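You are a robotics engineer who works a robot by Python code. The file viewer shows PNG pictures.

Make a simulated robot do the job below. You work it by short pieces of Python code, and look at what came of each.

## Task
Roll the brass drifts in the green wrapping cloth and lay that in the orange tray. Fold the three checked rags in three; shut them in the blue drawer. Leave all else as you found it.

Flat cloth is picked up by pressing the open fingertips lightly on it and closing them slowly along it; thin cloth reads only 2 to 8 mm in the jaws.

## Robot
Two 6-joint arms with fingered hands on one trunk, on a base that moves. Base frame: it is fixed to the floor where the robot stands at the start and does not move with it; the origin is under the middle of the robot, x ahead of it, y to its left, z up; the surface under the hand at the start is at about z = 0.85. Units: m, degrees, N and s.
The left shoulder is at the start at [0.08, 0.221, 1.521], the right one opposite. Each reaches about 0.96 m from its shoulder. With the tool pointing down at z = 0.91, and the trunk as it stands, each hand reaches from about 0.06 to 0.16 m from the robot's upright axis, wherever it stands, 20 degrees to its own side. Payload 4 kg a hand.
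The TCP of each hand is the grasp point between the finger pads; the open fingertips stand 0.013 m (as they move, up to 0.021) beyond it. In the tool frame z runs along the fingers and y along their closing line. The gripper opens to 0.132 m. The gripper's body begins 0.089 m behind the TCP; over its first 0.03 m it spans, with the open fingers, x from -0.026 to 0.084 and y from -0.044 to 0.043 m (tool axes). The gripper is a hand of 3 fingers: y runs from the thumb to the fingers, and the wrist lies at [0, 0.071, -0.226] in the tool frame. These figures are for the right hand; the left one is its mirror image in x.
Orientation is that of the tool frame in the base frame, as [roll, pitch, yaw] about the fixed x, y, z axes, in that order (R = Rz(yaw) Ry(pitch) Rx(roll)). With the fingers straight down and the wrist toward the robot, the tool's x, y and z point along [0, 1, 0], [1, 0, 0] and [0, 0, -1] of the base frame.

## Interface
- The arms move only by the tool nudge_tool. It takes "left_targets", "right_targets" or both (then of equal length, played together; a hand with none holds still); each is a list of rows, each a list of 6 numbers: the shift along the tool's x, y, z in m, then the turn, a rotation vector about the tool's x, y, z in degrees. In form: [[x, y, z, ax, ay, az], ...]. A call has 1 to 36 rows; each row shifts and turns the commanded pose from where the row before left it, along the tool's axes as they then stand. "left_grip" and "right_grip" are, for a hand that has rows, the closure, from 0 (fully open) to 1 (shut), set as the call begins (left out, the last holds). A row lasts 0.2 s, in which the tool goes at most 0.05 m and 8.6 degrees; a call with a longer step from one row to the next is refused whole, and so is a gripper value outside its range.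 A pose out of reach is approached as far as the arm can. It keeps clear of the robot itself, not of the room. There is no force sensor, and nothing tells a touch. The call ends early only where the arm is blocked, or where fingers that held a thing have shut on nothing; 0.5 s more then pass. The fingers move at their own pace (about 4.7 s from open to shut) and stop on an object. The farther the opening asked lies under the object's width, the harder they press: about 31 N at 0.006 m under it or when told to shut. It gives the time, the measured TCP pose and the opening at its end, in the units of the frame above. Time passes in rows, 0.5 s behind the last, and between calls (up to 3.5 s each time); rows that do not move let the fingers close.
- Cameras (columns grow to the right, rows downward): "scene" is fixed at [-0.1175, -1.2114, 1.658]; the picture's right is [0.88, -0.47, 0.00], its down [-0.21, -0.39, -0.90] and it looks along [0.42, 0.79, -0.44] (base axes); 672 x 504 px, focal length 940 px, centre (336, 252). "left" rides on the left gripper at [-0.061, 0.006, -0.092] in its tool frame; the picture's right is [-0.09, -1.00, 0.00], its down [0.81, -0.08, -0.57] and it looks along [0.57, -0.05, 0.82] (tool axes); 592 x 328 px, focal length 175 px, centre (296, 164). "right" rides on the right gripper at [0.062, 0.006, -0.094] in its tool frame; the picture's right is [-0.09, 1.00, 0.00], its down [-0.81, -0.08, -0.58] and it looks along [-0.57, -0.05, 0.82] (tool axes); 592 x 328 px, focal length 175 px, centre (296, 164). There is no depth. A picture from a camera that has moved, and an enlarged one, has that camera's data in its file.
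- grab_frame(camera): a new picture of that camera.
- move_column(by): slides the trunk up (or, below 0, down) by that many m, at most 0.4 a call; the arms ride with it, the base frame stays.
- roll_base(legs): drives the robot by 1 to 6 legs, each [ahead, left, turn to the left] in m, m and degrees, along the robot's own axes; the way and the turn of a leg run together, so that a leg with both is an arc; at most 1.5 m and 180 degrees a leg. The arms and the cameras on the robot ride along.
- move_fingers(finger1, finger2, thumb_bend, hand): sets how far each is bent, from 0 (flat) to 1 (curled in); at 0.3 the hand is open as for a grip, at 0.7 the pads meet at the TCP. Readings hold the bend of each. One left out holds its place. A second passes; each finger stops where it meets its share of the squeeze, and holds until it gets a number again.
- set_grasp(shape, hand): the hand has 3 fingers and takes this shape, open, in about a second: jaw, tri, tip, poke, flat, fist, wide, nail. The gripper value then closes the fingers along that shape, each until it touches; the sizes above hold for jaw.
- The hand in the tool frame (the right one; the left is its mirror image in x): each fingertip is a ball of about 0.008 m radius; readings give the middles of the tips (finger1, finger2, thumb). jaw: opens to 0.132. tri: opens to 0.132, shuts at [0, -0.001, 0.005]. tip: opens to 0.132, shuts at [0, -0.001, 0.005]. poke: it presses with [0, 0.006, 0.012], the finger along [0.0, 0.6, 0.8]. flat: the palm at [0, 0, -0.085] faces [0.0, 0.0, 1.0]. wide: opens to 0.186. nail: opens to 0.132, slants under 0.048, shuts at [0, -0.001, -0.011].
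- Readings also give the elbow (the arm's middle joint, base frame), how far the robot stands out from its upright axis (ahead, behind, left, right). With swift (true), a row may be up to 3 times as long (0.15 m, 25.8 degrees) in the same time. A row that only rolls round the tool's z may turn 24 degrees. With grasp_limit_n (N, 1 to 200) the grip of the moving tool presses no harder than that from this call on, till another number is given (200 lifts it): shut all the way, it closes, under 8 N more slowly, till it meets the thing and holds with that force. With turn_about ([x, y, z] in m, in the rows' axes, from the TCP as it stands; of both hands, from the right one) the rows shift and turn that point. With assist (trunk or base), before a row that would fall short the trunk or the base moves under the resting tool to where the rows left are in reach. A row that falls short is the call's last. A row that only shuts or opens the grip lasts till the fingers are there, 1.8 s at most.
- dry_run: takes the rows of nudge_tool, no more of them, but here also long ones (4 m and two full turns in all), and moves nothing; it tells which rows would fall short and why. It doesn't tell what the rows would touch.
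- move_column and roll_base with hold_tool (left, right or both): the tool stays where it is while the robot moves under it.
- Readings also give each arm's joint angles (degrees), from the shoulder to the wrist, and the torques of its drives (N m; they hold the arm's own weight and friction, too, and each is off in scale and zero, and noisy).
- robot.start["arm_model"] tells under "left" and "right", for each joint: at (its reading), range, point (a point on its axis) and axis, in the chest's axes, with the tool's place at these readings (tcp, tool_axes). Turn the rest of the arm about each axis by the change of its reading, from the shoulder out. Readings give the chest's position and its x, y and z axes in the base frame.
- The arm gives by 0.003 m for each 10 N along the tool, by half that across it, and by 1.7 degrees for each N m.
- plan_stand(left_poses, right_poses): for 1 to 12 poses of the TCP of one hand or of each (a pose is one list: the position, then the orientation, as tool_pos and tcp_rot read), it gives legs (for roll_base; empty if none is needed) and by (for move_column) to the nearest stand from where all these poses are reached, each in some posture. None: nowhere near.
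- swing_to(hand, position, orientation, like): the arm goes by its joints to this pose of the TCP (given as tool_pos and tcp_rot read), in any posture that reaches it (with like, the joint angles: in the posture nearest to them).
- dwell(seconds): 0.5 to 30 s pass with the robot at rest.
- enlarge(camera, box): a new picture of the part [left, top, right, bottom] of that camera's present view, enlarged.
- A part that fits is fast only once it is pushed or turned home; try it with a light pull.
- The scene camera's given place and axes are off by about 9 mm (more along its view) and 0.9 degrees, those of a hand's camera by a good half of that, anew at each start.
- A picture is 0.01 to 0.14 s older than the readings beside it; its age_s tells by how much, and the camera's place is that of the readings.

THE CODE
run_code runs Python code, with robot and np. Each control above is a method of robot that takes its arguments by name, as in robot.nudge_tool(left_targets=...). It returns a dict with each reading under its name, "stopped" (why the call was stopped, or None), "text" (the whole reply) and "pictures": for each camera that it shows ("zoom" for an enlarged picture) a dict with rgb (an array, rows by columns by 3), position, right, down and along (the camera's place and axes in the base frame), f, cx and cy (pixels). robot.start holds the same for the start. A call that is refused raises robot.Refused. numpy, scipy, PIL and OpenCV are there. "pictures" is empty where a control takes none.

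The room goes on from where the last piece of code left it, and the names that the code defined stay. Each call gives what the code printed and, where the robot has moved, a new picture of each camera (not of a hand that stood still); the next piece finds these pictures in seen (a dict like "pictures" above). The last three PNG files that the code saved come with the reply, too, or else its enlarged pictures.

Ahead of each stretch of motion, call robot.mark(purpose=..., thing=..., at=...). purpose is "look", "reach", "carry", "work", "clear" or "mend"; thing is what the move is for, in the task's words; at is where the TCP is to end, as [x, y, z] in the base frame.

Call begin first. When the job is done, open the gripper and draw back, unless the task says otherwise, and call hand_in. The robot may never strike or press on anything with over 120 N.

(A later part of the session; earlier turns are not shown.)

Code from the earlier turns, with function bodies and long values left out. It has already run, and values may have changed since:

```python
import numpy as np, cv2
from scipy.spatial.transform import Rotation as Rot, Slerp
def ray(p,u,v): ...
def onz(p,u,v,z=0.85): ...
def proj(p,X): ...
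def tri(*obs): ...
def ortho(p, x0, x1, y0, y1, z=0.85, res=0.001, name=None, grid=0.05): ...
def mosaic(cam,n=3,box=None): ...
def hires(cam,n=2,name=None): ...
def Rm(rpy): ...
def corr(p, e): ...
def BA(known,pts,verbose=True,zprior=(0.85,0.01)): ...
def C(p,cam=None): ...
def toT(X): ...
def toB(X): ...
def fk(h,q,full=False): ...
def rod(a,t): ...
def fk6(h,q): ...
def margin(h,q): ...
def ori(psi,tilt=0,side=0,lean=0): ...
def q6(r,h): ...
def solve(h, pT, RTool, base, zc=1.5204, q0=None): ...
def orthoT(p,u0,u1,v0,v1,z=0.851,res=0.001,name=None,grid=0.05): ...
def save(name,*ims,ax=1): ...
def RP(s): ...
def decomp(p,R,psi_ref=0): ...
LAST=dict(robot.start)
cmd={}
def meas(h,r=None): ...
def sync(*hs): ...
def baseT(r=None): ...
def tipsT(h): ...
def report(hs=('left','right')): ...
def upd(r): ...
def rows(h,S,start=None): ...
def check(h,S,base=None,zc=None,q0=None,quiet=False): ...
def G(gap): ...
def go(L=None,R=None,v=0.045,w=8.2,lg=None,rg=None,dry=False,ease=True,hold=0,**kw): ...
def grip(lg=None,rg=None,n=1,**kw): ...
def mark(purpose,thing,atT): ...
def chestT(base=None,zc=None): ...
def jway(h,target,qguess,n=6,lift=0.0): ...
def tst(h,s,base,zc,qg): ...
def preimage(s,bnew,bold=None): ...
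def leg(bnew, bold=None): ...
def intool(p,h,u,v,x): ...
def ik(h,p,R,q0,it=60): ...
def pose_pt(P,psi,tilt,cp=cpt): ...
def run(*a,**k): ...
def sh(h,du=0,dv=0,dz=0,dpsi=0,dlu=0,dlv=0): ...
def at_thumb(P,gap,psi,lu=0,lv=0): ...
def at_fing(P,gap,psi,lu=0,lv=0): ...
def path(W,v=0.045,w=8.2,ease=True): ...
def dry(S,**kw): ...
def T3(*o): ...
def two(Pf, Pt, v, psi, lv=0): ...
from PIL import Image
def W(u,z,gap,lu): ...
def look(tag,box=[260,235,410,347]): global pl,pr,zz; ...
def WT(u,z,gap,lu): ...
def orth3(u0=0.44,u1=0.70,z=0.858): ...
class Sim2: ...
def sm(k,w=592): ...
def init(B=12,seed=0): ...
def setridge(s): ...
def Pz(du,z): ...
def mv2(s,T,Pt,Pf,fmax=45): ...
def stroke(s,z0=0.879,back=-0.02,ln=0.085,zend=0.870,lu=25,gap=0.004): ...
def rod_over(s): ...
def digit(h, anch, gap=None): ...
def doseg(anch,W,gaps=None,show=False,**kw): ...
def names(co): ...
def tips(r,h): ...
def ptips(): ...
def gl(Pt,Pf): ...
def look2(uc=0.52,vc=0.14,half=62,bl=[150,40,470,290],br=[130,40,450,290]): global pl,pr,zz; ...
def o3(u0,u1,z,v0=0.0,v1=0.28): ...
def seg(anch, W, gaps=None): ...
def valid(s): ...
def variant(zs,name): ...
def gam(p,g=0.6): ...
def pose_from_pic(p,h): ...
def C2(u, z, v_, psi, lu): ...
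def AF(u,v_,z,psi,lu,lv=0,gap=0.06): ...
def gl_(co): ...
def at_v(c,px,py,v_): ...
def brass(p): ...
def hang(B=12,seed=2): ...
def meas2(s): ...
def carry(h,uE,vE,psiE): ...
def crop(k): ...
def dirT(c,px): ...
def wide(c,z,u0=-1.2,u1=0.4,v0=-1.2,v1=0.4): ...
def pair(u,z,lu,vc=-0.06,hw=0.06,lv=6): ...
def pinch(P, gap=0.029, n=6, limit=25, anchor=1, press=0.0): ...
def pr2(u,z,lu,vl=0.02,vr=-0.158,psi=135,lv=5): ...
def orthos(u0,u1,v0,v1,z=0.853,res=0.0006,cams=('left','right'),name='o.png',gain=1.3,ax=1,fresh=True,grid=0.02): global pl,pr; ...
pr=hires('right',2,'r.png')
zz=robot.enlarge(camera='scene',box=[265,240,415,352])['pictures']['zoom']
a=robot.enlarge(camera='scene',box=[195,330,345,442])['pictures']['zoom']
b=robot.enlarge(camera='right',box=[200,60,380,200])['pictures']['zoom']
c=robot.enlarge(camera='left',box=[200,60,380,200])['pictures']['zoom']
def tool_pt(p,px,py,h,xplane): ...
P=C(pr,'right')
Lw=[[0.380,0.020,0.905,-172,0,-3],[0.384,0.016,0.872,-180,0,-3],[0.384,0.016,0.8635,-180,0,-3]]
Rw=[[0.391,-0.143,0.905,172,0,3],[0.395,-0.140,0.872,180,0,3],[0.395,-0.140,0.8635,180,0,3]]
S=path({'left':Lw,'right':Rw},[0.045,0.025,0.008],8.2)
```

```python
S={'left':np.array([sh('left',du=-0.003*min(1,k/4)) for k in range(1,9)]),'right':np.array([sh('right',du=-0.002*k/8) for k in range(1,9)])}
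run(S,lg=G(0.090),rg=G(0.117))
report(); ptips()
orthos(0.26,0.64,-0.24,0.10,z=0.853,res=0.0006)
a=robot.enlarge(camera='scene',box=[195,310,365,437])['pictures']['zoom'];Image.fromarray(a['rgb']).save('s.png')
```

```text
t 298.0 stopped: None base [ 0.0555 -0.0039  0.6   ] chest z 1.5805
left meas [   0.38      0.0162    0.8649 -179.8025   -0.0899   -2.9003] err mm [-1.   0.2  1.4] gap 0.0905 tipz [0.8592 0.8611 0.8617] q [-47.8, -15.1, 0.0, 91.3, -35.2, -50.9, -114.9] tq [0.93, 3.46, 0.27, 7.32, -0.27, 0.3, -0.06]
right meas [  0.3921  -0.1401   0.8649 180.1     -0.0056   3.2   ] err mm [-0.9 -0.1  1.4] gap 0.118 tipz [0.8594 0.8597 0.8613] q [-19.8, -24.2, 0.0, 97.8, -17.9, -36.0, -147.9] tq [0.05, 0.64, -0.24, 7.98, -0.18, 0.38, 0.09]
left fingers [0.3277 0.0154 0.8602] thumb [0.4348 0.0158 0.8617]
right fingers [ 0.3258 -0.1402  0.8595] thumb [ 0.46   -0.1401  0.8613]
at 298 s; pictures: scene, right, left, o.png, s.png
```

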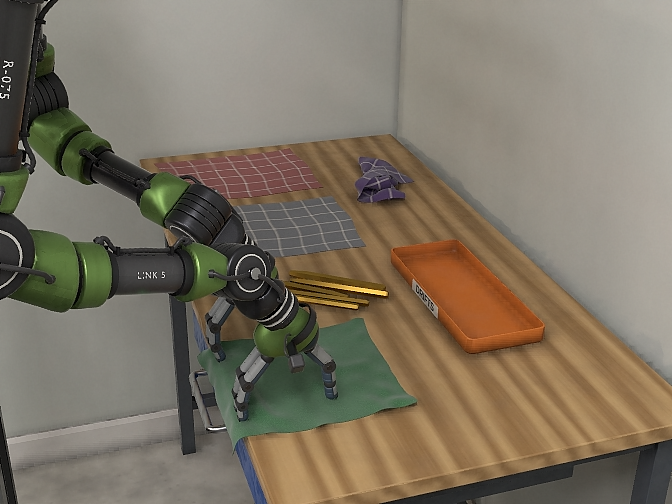

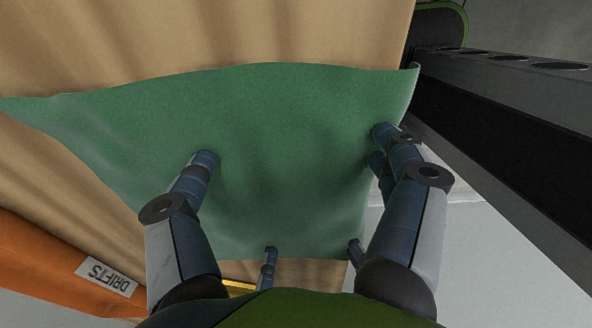

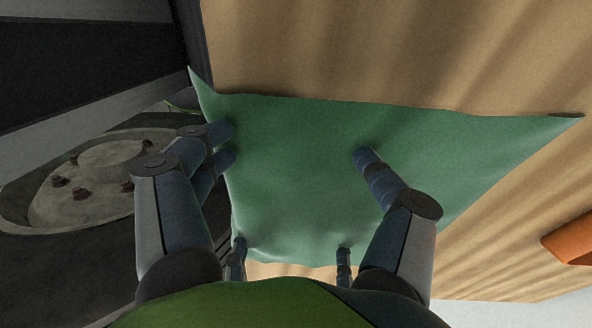

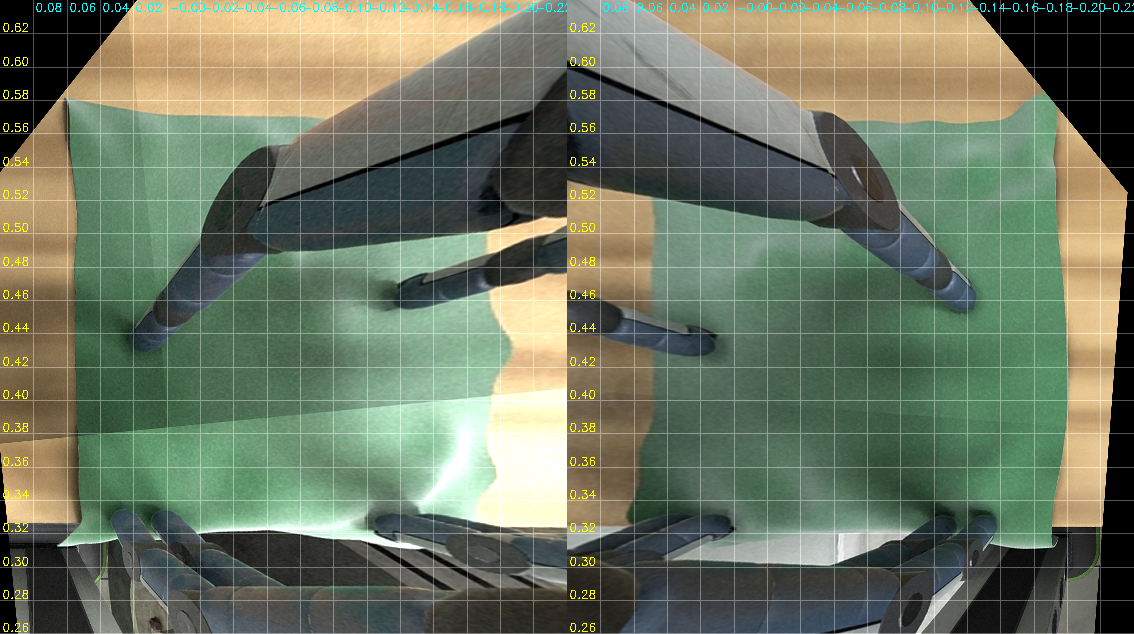

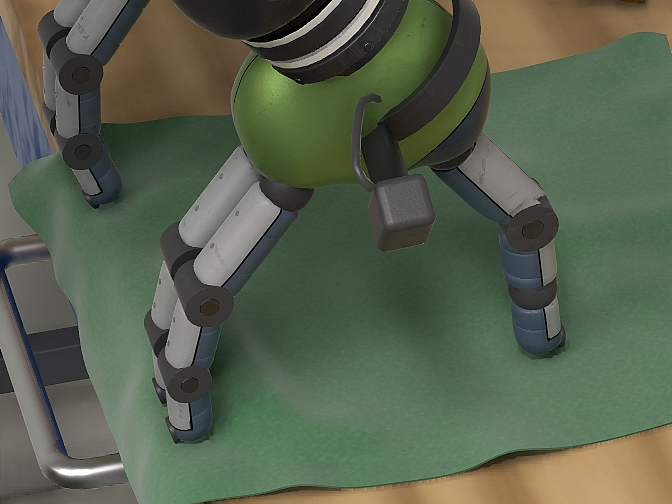

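```python
a=robot.enlarge(camera='scene',box=[165,335,315,465])['pictures']['zoom'];Image.fromarray(a['rgb']).save('s.png');print(a['rgb'].shape)
za=a
b=robot.enlarge(camera='left',box=[130,40,290,200])['pictures']['zoom'];Image.fromarray(b['rgb']).save('l2.png');print(b['rgb'].shape)
```

```text
(504, 672, 3)
(328, 592, 3)
at 298 s; pictures: s.png, l2.png
```

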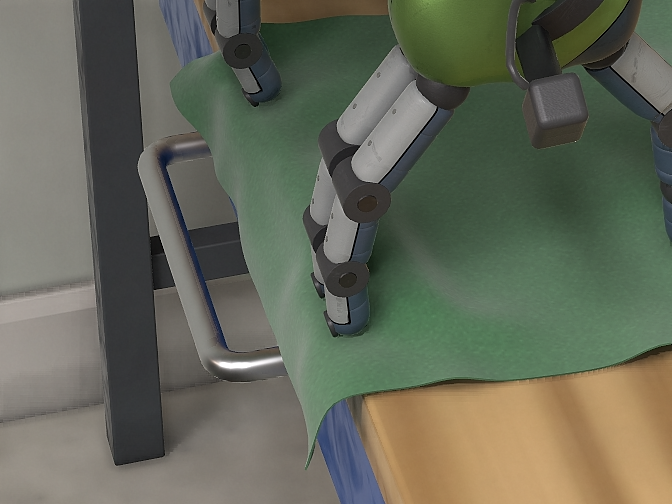

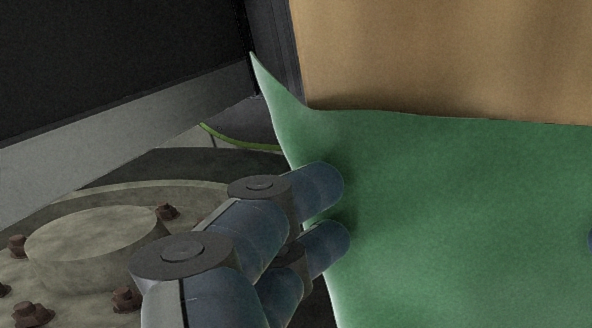

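```python
L0=cmd['left'].copy();R0_=cmd['right'].copy()
Lw=[L0+[0.002,0,-0.0005,0,-1.0,0],L0+[0.017,0,-0.0005,0,-1.0,0]]
Rw=[R0_+[0.002,0,-0.0005,0,-0.8,0],R0_+[0.024,0,-0.0005,0,-0.8,0]]
go(Lw,Rw,v=0.008,hold=1)
Lh=[0.560,0.180,0.935,-126,4,0]
Rp=[0.50,-0.20,0.96,160,0,4]
Lw=[sh('left',dz=0.025),[0.45,0.07,0.935,-160,0,-2],Lh]
Rw=[sh('right',dz=0.025),[0.45,-0.165,0.935,172,0,3],Rp]
S=path({'left':Lw,'right':Rw},[0.025,0.045,0.045])
if dry(S):
    mark('reach','brass drifts',Lh)
    run({h:S[h][:2] for h in S})
    run({h:S[h][2:] for h in S},lg=G(0.034),rg=G(0.06))
    report()
    zz=robot.enlarge(camera='scene',box=[185,290,425,470])['pictures']['zoom'];Image.fromarray(zz['rgb']).save('s.png')
    orthos(0.42,0.70,0.04,0.30,z=0.857,res=0.0004,cams=('left',))
    orthos(0.26,0.64,-0.24,0.10,z=0.853,res=0.0006,cams=('right',),name='o2.png')
```

```text
left n 9 margins [51, 48, 45, 45, 47, 46, 44, 43, 43] qend [ -15.   -0.   89.  -40.  -72. -104.] max dq [5. 3. 6. 2. 5. 4.] elbow/wrist max u,v [0.17 0.26 0.5  0.12]
right n 9 margins [20, 19, 19, 19, 20, 21, 22, 23, 23] qend [  -5.  -13.  106.  -16.  -58. -149.] max dq [2. 2. 6. 1. 5. 1.] elbow/wrist max u,v [ 0.1  -0.23  0.44 -0.15]
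every row is in reach
t 302.7 stopped: None base [ 0.0555 -0.0039  0.6   ] chest z 1.5805
left meas [   0.559     0.1801    0.9368 -126.1398    3.7786    0.086 ] err mm [-1.   0.1  1.8] gap 0.0329 tipz [0.9304 0.9304 0.9339] q [-15.2, 0.5, 0.0, 88.2, -40.0, -72.5, -103.3] tq [0.04, 9.16, 0.21, 8.04, -0.47, 0.37, 0.02]
right meas [  0.4986  -0.2004   0.9612 159.844   -0.0719   3.8616] err mm [-1.4 -0.4  1.2] gap 0.0593 tipz [0.9567 0.9565 0.9556] q [-5.4, -12.8, 0.0, 106.1, -15.8, -57.6, -148.6] tq [-0.04, 6.92, 0.5, 8.02, -0.22, 0.38, 0.08]
at 303 s; pictures: scene, right, left, s.png, o.png, o2.png
```

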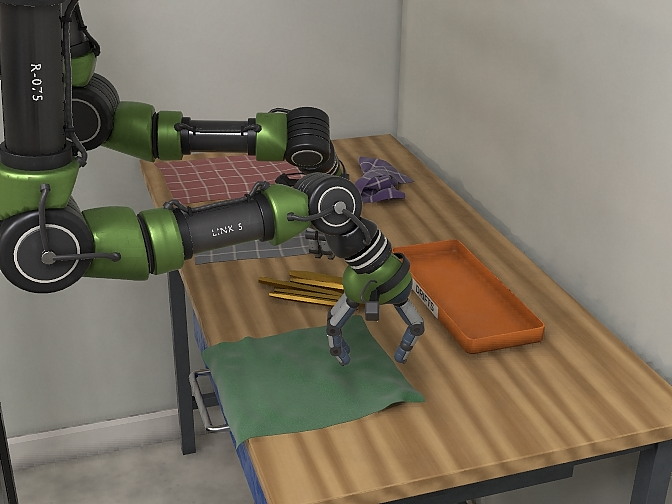

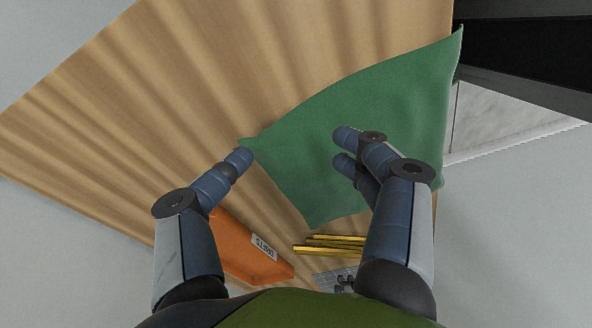

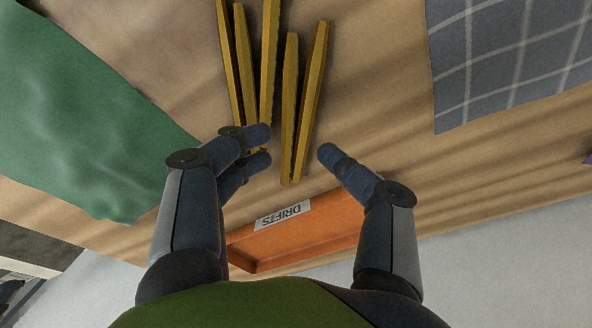

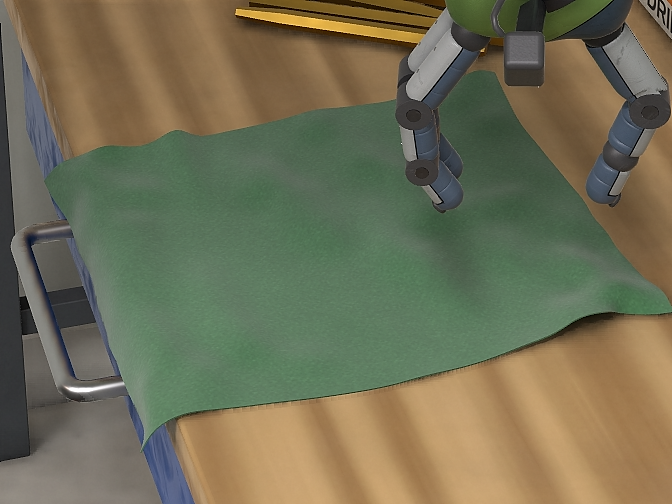

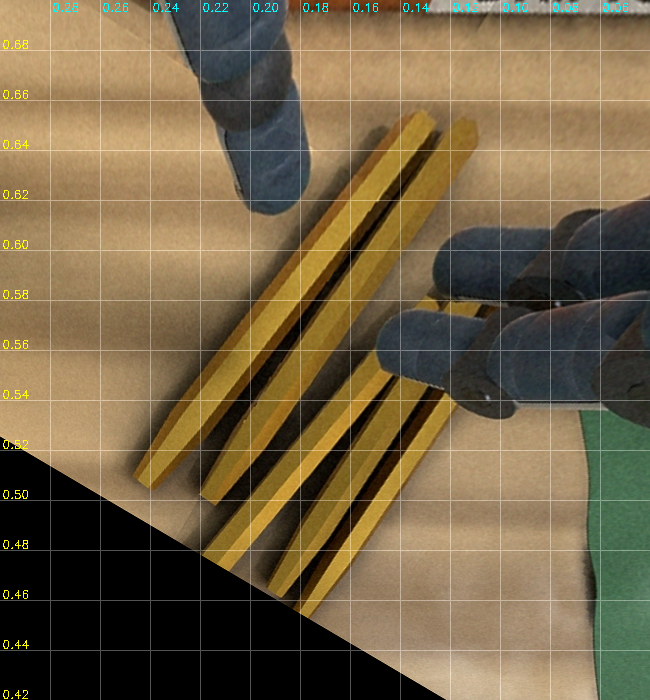

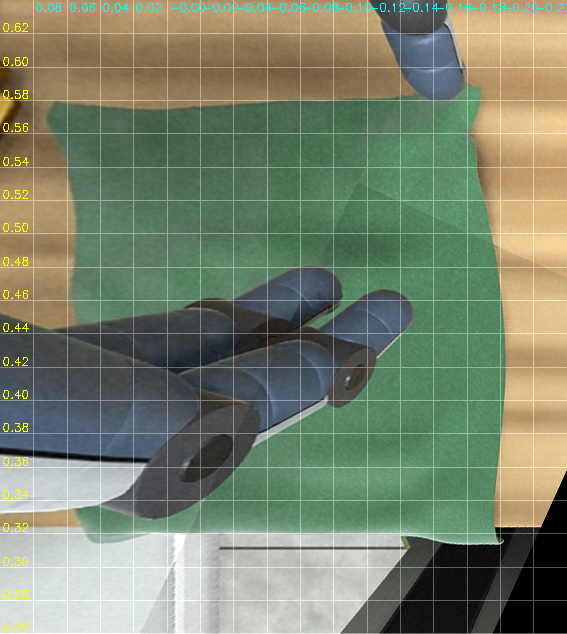

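```python
def orthoR(p,c,ang,S=(-0.11,0.11),N=(-0.08,0.05),z=0.857,res=0.00025,grid=0.01,gain=1.8):
    a=np.radians(ang);e=np.array([np.cos(a),np.sin(a)]);n=np.array([-e[1],e[0]])
    ss=np.arange(S[0],S[1],res);ns=np.arange(N[1],N[0],-res)
    Nn,Ss=np.meshgrid(ns,ss,indexing='ij')
    XY=np.array(c)+Ss[...,None]*e+Nn[...,None]*n
    P=toB(np.concatenate([XY,np.full(Ss.shape+(1,),z)],-1))
    uv=proj(p,P).astype(np.float32)
    im=cv2.remap(np.ascontiguousarray(p['rgb']).astype(np.uint8),uv[...,0]-0.5,uv[...,1]-0.5,cv2.INTER_CUBIC)
    im=np.clip(im*gain,0,255).astype(np.uint8);ov=im.copy()
    gs=np.arange(np.ceil(S[0]/grid/2-1e-6)*grid*2,S[1],grid*2);gn=np.arange(np.ceil(N[0]/grid-1e-6)*grid,N[1],grid)
    for x in gs: k=int(round((x-S[0])/res));cv2.line(ov,(k,0),(k,im.shape[0]),(255,255,255),1)
    for y in gn: k=int(round((N[1]-y)/res));cv2.line(ov,(0,k),(im.shape[1],k),(255,255,255),1)
    im=cv2.addWeighted(im,0.78,ov,0.22,0)
    for x in gs: k=int(round((x-S[0])/res));cv2.putText(im,'%d'%round(x*1000),(k+2,11),0,0.4,(0,255,255),1)
    for y in gn: k=int(round((N[1]-y)/res));cv2.putText(im,'%d'%round(y*1000),(2,k-2),0,0.4,(255,255,0),1)
    return im
pl=hires('left',3)
cB=np.array([0.580,0.187]);aB=-37.5
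Image.fromarray(orthoR(C(pl,'left'),cB,aB,S=(-0.15,0.11),N=(-0.09,0.03),z=0.8575,res=0.0002)).save('o.png')
print(toT(np.array(C(pl,'left')['position'])))
```

```text
[0.495  0.216  1.0422]
at 303 s; pictures: o.png
```

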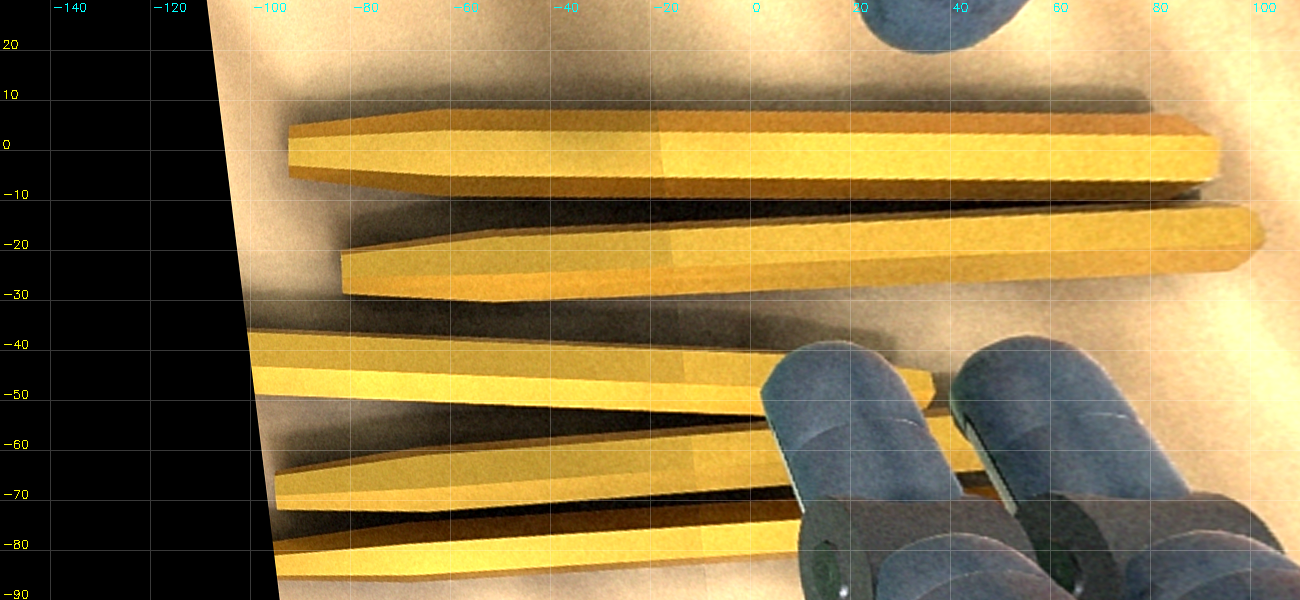

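```python
def RN(c,ang,s,n):
    a=np.radians(ang);return np.array(c)+s*np.array([np.cos(a),np.sin(a)])+n*np.array([-np.sin(a),np.cos(a)])
def PF(c,ang,s,nf,zb,gap):   # pose with the finger balls at (s,nf), ball height zb
    return at_fing(np.r_[RN(c,ang,s,nf),zb],gap,ang-90)
gap=0.028
W=[PF(cB,aB,0.003,-0.012,0.890,gap),PF(cB,aB,0.003,-0.012,0.872,gap),PF(cB,aB,0.003,-0.004,0.862,gap),PF(cB,aB,0.003,-0.002,0.8578,gap)]
print(np.round(W,4))
mark('reach','brass drifts',W[-1])
go(L=W,v=[0.03,0.015,0.007,0.005],lg=G(gap))
report(['left'])
pl=hires('left',2,'l.png')
```

```text
[[   0.5885    0.1931    0.895  -127.5       0.        0.    ]
 [   0.5885    0.1931    0.877  -127.5       0.        0.    ]
 [   0.5933    0.1995    0.867  -127.5       0.        0.    ]
 [   0.5946    0.201     0.8628 -127.5       0.        0.    ]]
t 304.6 stopped: None base [ 0.0555 -0.0041  0.6   ] chest z 1.5808
left meas [   0.5934    0.1977    0.873  -127.5016   -0.1273   -0.6586] err mm [-1.2 -3.3 10.2] gap 0.0302 tipz [0.8684 0.8673 0.8685] q [-10.4, 10.4, 0.0, 65.5, -39.5, -61.6, -102.4] tq [3.76, 6.51, 0.1, 1.41, -0.94, 0.92, 0.22]
at 305 s; pictures: scene, left, l.png
```

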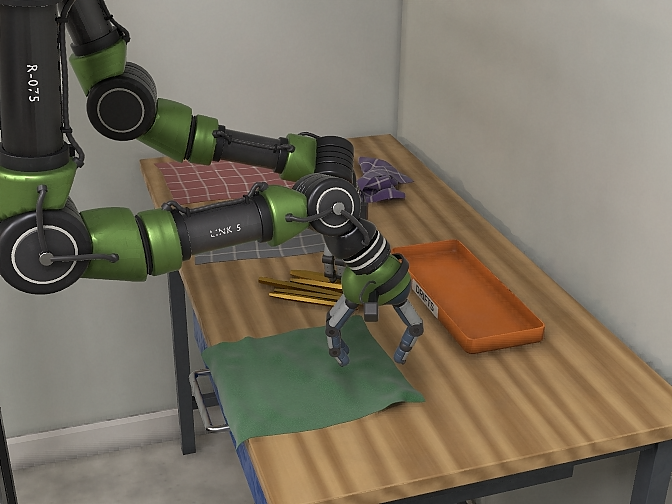

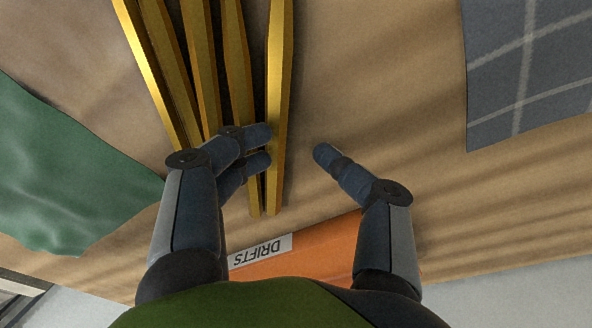

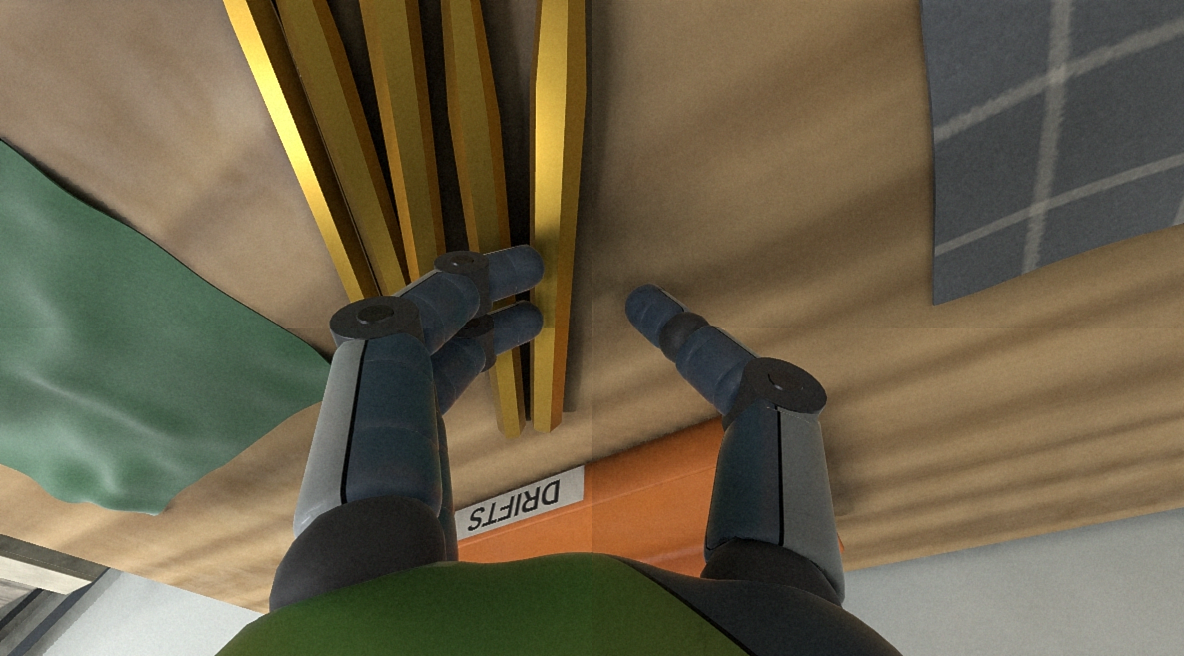

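```python
gap=0.028
W=[PF(cB,aB,0.003,-0.006,0.8665,gap),PF(cB,aB,0.003,0.006,0.866,gap)]
go(L=W,v=[0.01,0.007])
report(['left']);ptips()
pl=hires('left',2,'l.png')
```

```text
t 306.0 stopped: None base [ 0.0556 -0.0039  0.6   ] chest z 1.5805
left meas [   0.5992    0.2064    0.8744 -127.4002    0.0981   -0.2009] err mm [-0.2 -1.   3.4] gap 0.0263 tipz [0.8698 0.8693 0.8701] q [-9.7, 10.5, 0.0, 65.8, -40.0, -61.4, -102.9] tq [1.43, 11.53, 0.23, 6.14, -0.58, 0.26, -0.02]
left fingers [0.5871 0.1901 0.8695] thumb [0.6127 0.2248 0.8701]
right fingers [ 0.4635 -0.1874  0.9562] thumb [ 0.5361 -0.2134  0.9552]
at 306 s; pictures: scene, left, l.png
```

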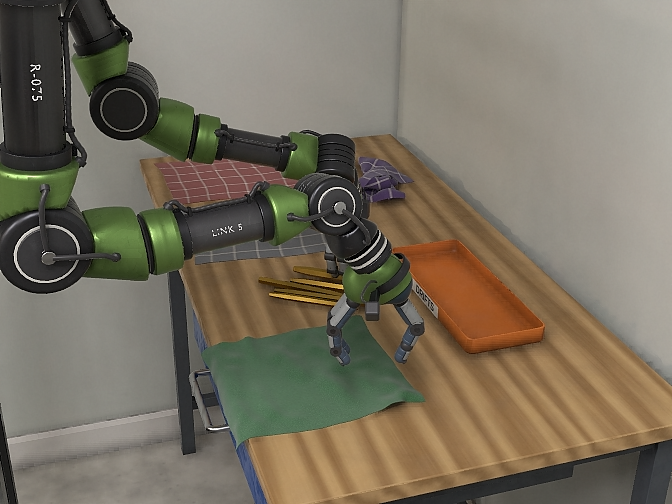

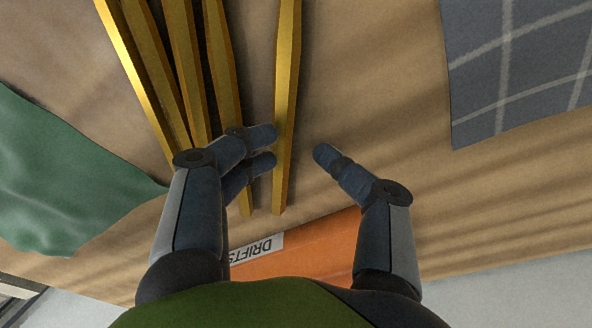

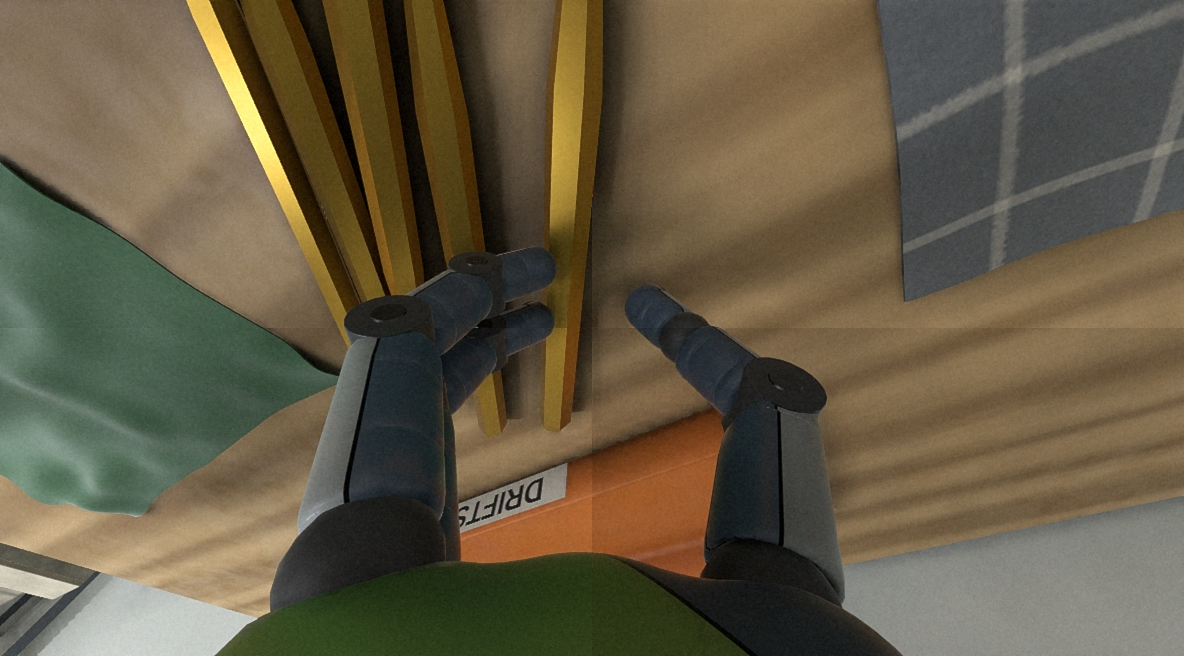

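```python
W=[PF(cB,aB,0.003,0.000,0.8655,gap),PF(cB,aB,0.003,-0.002,0.8578,gap)]
go(L=W,v=[0.007,0.006])
report(['left']);ptips()
e=(meas('left')-cmd['left'])[2]
if e<0.0045:
    c0=cmd['left'].copy(); nB=RN([0,0],aB,0,1)
    run({'left':np.array([c0+np.r_[nB*-0.0*k,0,0,0,0] for k in range(1,6)])},lg=1.0,grasp_limit_n=20)
    report(['left']);ptips()
    mark('carry','brass drifts',[0.43,-0.058,0.867])
    go(L=[sh('left',dz=0.028)],v=0.009)
    report(['left'])
pl=hires('left',2,'l.png')
```

```text
t 307.2 stopped: None base [ 0.0555 -0.0039  0.6   ] chest z 1.5806
left meas [   0.5947    0.2006    0.8645 -127.3999    0.1402    0.0187] err mm [ 0.1 -0.4  1.7] gap 0.0278 tipz [0.859  0.8601 0.8602] q [-10.7, 10.5, 0.0, 64.1, -41.0, -60.7, -100.7] tq [0.91, 12.77, 0.13, 6.88, -0.24, 0.26, -0.02]
left fingers [0.5812 0.1837 0.8596] thumb [0.6082 0.2191 0.8602]
right fingers [ 0.4635 -0.1871  0.9561] thumb [ 0.5362 -0.2132  0.9551]
t 309.1 stopped: None base [ 0.0556 -0.004   0.6   ] chest z 1.5805
left meas [   0.5943    0.2007    0.864  -127.3       0.0795   -0.0606] err mm [-0.3 -0.4  1.2] gap 0.0148 tipz [0.8592 0.8591 0.8607] q [-10.7, 10.4, 0.0, 64.0, -41.0, -60.7, -100.7] tq [0.85, 13.17, 0.42, 7.38, -0.47, 0.23, -0.02]
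left fingers [0.5847 0.1883 0.8591] thumb [0.6018 0.2102 0.8607]
right fingers [ 0.4635 -0.1871  0.9561] thumb [ 0.5362 -0.2132  0.9551]
t 310.5 stopped: None base [ 0.0555 -0.0039  0.6   ] chest z 1.5805
left meas [   0.5938    0.2011    0.8921 -127.3999    0.1402    0.0187] err mm [-0.8  0.   1.3] gap 0.0148 tipz [0.8871 0.8872 0.8896] q [-10.7, 8.6, 0.0, 71.4, -39.2, -64.9, -104.6] tq [1.16, 12.67, 0.35, 8.74, -0.41, 0.2, -0.07]
at 311 s; pictures: scene, left, l.png
```

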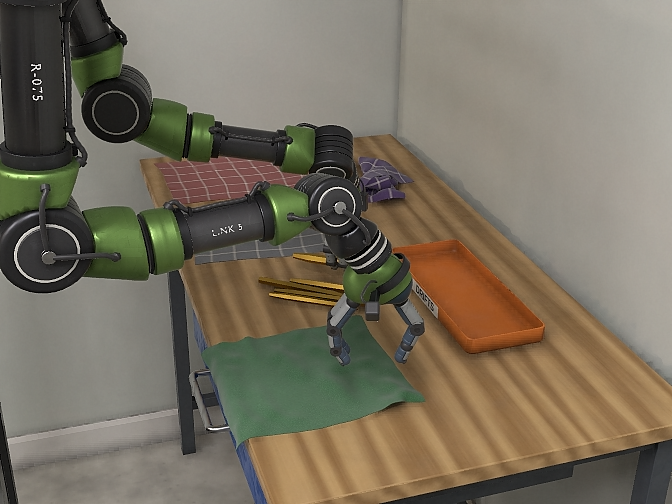

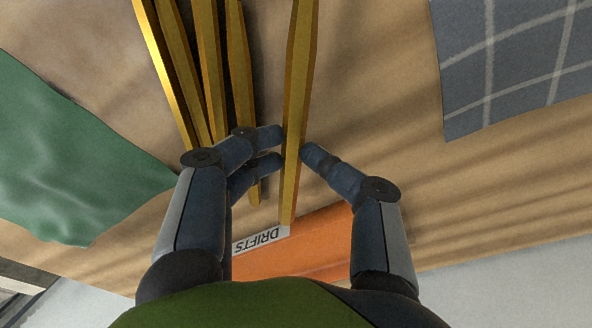

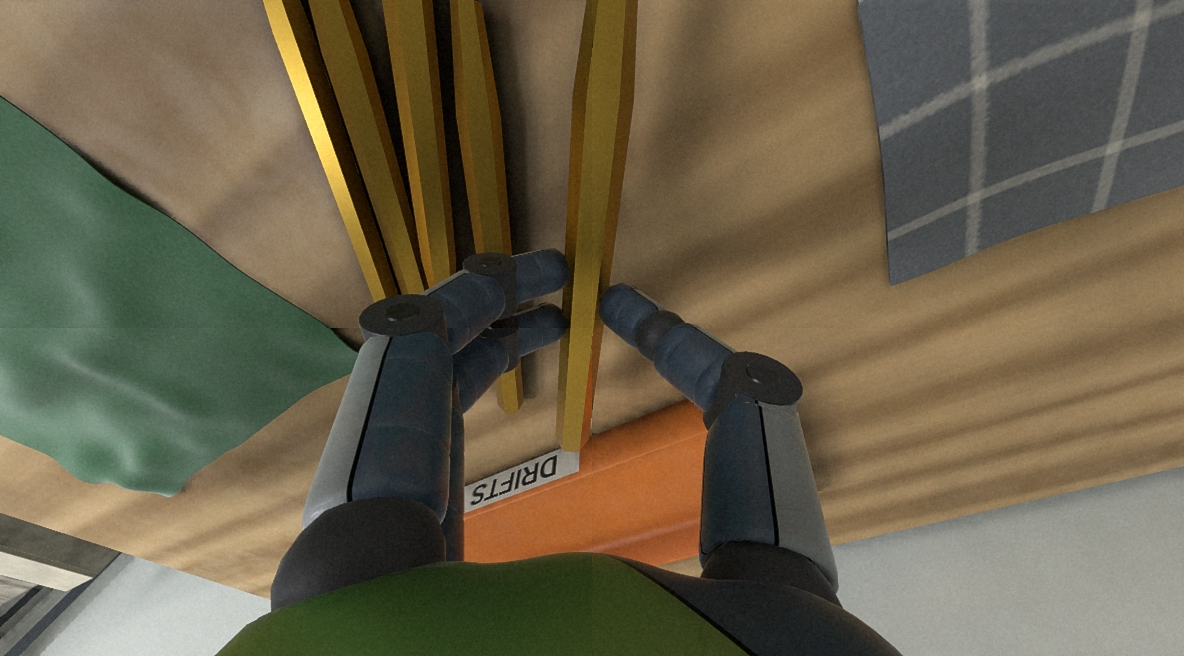

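```python
Image.fromarray(orthoR(C(pl,'left'),cB,aB,S=(-0.15,0.11),N=(-0.10,0.03),z=0.856,res=0.0002)).save('o.png')
W=[[0.52,0.08,0.90,-152,0,-1],[0.435,-0.05,0.888,-178,0,0],[0.430,-0.058,0.874,-180,0,0],[0.430,-0.058,0.8645,-180,0,0]]
go(L=W,v=[0.035,0.035,0.015,0.007],w=6)
report(['left'])
orthos(0.30,0.56,-0.21,0.10,z=0.858,res=0.0005,name='o2.png')
```

```text
t 313.5 stopped: None base [ 0.0555 -0.0039  0.6   ] chest z 1.5805
left meas [   0.429    -0.0585    0.8652 -179.9      -0.0002    0.1   ] err mm [-1.  -0.5  0.7] gap 0.0148 tipz [0.8607 0.8603 0.8627] q [-51.4, -0.6, 0.0, 77.6, -37.4, -55.6, -113.2] tq [1.1, 9.95, 0.06, 8.29, -0.47, 0.47, -0.03]
at 314 s; pictures: scene, left, o.png, o2.png
```

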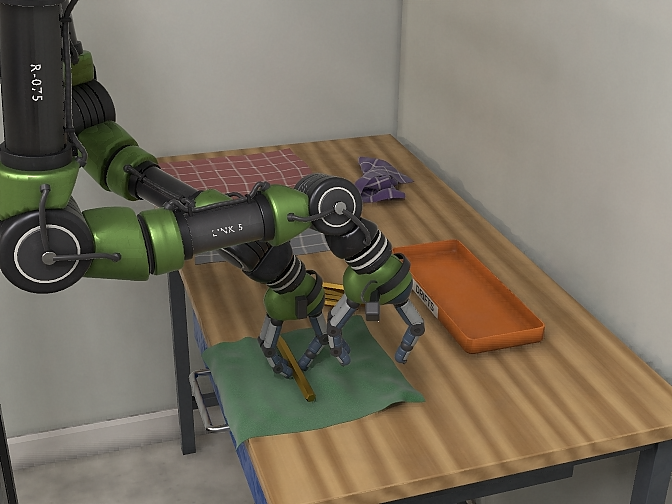

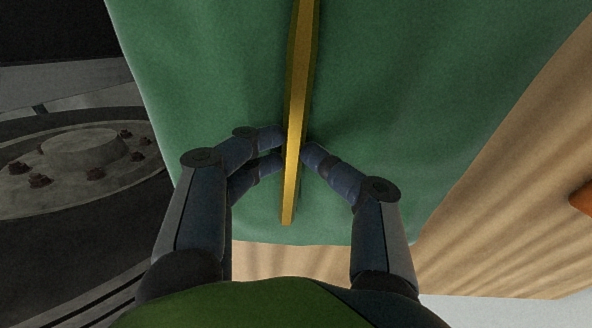

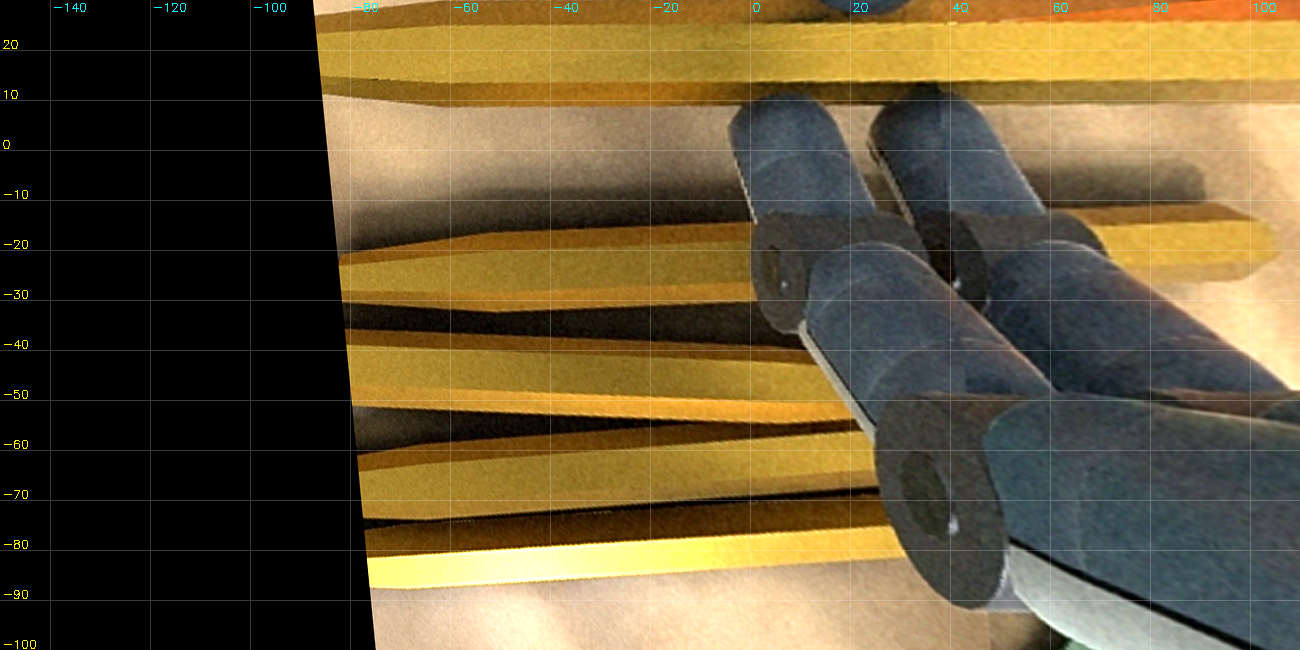

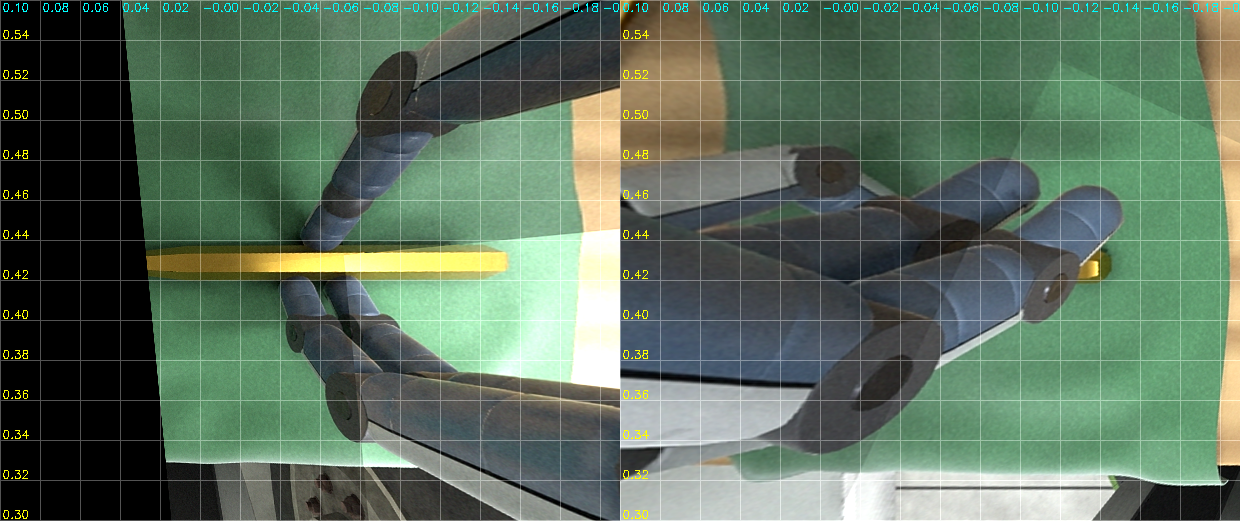

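```python
def fetch(c,ang,s,nz,gap,via):
    W=[PF(c,ang,s,n,z,gap) for n,z in nz]
    mark('clear','brass drifts',sh('left',dz=0.03))
    run({'left':np.array([cmd['left']]*2)},lg=G(gap))
    mark('reach','brass drifts',W[-1])
    W=[sh('left',dz=0.022)]+via+W
    go(L=W,v=[0.02]+[0.045]*(len(via)+1)+[0.012]+[0.006]*(len(nz)-2))
    report(['left']);ptips()
def grip_lift(n=20,dz=0.028,rows_=5,to=None):
    run({'left':np.array([cmd['left']]*rows_)},lg=1.0,grasp_limit_n=n)
    g=LAST['left_finger_gap'];print('gap',g)
    mark('carry','brass drifts',to)
    go(L=[sh('left',dz=dz)],v=0.009)
    report(['left'])
c4=RN(cB,aB,0.014,-0.0215);a4=-35.3
fetch(c4,a4,0,[(-0.0125,0.888),(-0.0125,0.8675),(-0.0055,0.8645),(-0.0015,0.8605),(-0.0015,0.8578)],0.027,[[0.50,0.06,0.912,-155,0,0]])
if (meas('left')-cmd['left'])[2]<0.004: grip_lift(to=[0.389,-0.058,0.865])
pl=hires('left',2,'l.png')
```

```text
t 318.2 stopped: None base [ 0.0556 -0.0039  0.6   ] chest z 1.5805
left meas [   0.5887    0.1776    0.8645 -125.2002   -0.1058    0.197 ] err mm [-0.9 -0.2  1.7] gap 0.0275 tipz [0.8598 0.8597 0.8608] q [-14.1, 10.9, 0.0, 63.4, -41.7, -64.4, -96.2] tq [0.08, 11.53, 0.19, 6.88, -0.36, 0.23, -0.02]
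left fingers [0.5764 0.1602 0.8598] thumb [0.6023 0.1954 0.8608]
right fingers [ 0.4634 -0.1872  0.9561] thumb [ 0.5361 -0.2132  0.9551]
gap 0.0131
t 322.2 stopped: None base [ 0.0555 -0.0039  0.6   ] chest z 1.5805
left meas [   0.589     0.1775    0.8921 -125.2002   -0.1058    0.197 ] err mm [-0.6 -0.2  1.3] gap 0.013 tipz [0.8868 0.8876 0.8885] q [-14.1, 9.2, 0.0, 70.6, -40.2, -68.5, -100.1] tq [1.02, 12.82, 0.2, 8.41, -0.48, 0.15, -0.05]
at 322 s; pictures: scene, left, l.png
```

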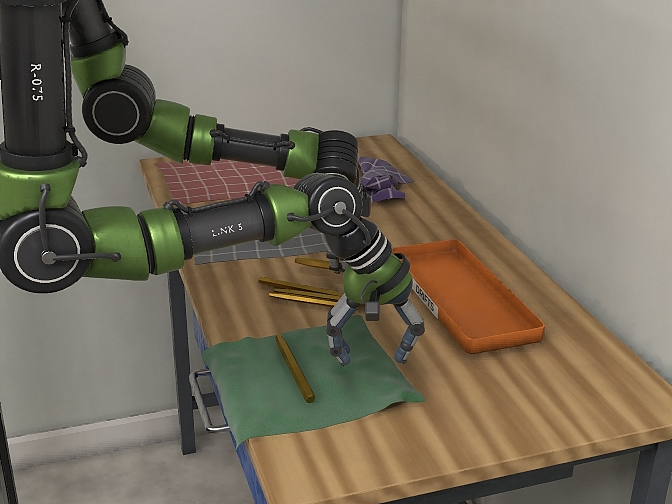

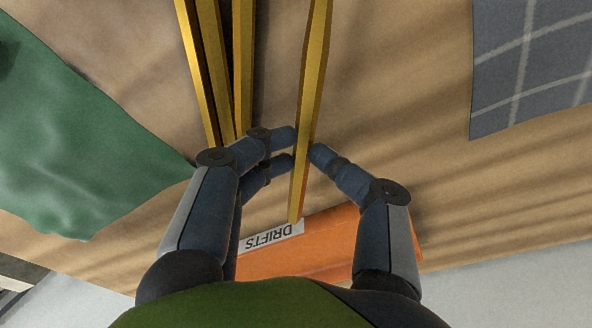

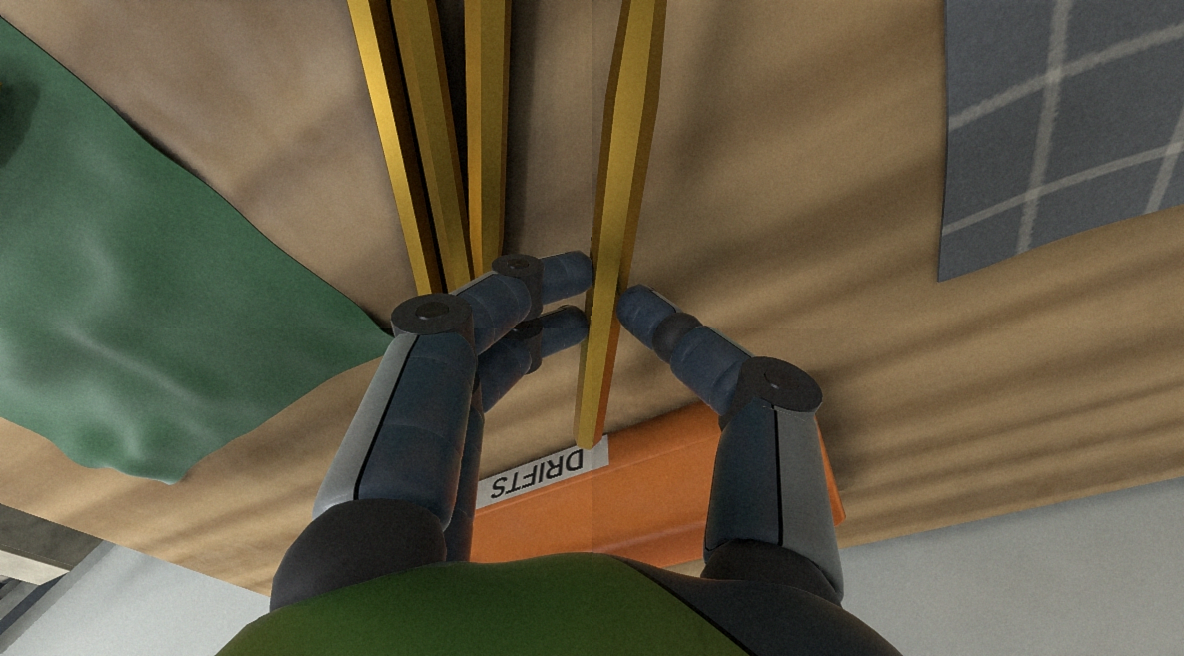

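```python
def held():
    t=np.array(LAST['left_fingertips']);f=t[:2].mean(0)
    return (f[1]+t[2,1])/2, np.degrees(np.arctan2(t[0,1]-t[1,1],abs(t[0,0]-t[1,0]))), t
print(held())
Image.fromarray(orthoR(C(pl,'left'),c4,a4,S=(-0.12,0.11),N=(-0.08,0.04),z=0.8855,res=0.0002)).save('o.png')
off=held()[0]   # tool y of the rod; tool y = -u at psi 180
u_=0.389+off+0.001
W=[[0.50,0.07,0.903,-152,0,-1],[u_+0.003,-0.05,0.892,-178,0,0],[u_,-0.058,0.876,-180,0,0],[u_,-0.058,0.8645,-180,0,0]]
go(L=W,v=[0.035,0.035,0.015,0.007],w=6)
report(['left']);ptips()
orthos(0.32,0.50,-0.21,0.10,z=0.858,res=0.0003,name='o2.png',cams=('left',))
```

```text
(np.float64(-0.006049999999999999), np.float64(0.46771026003851224), array([[-0.0122,  0.0066,  0.0053],
       [ 0.0123,  0.0064,  0.0044],
       [-0.0003, -0.0186,  0.0036]]))
t 325.5 stopped: None base [ 0.0555 -0.0039  0.6   ] chest z 1.5805
left meas [   0.3829   -0.0587    0.865  -179.9997   -0.2       0.2   ] err mm [-1.  -0.7  0.5] gap 0.013 tipz [0.8598 0.8606 0.8613] q [-57.6, -4.7, 0.0, 81.9, -38.8, -59.5, -108.0] tq [0.17, 8.58, 0.17, 7.98, -0.5, 0.36, 0.0]
left fingers [ 0.3764 -0.0587  0.8602] thumb [ 0.4015 -0.0584  0.8613]
right fingers [ 0.4636 -0.1874  0.956 ] thumb [ 0.5362 -0.2135  0.955 ]
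at 325 s; pictures: scene, left, o.png, o2.png
```

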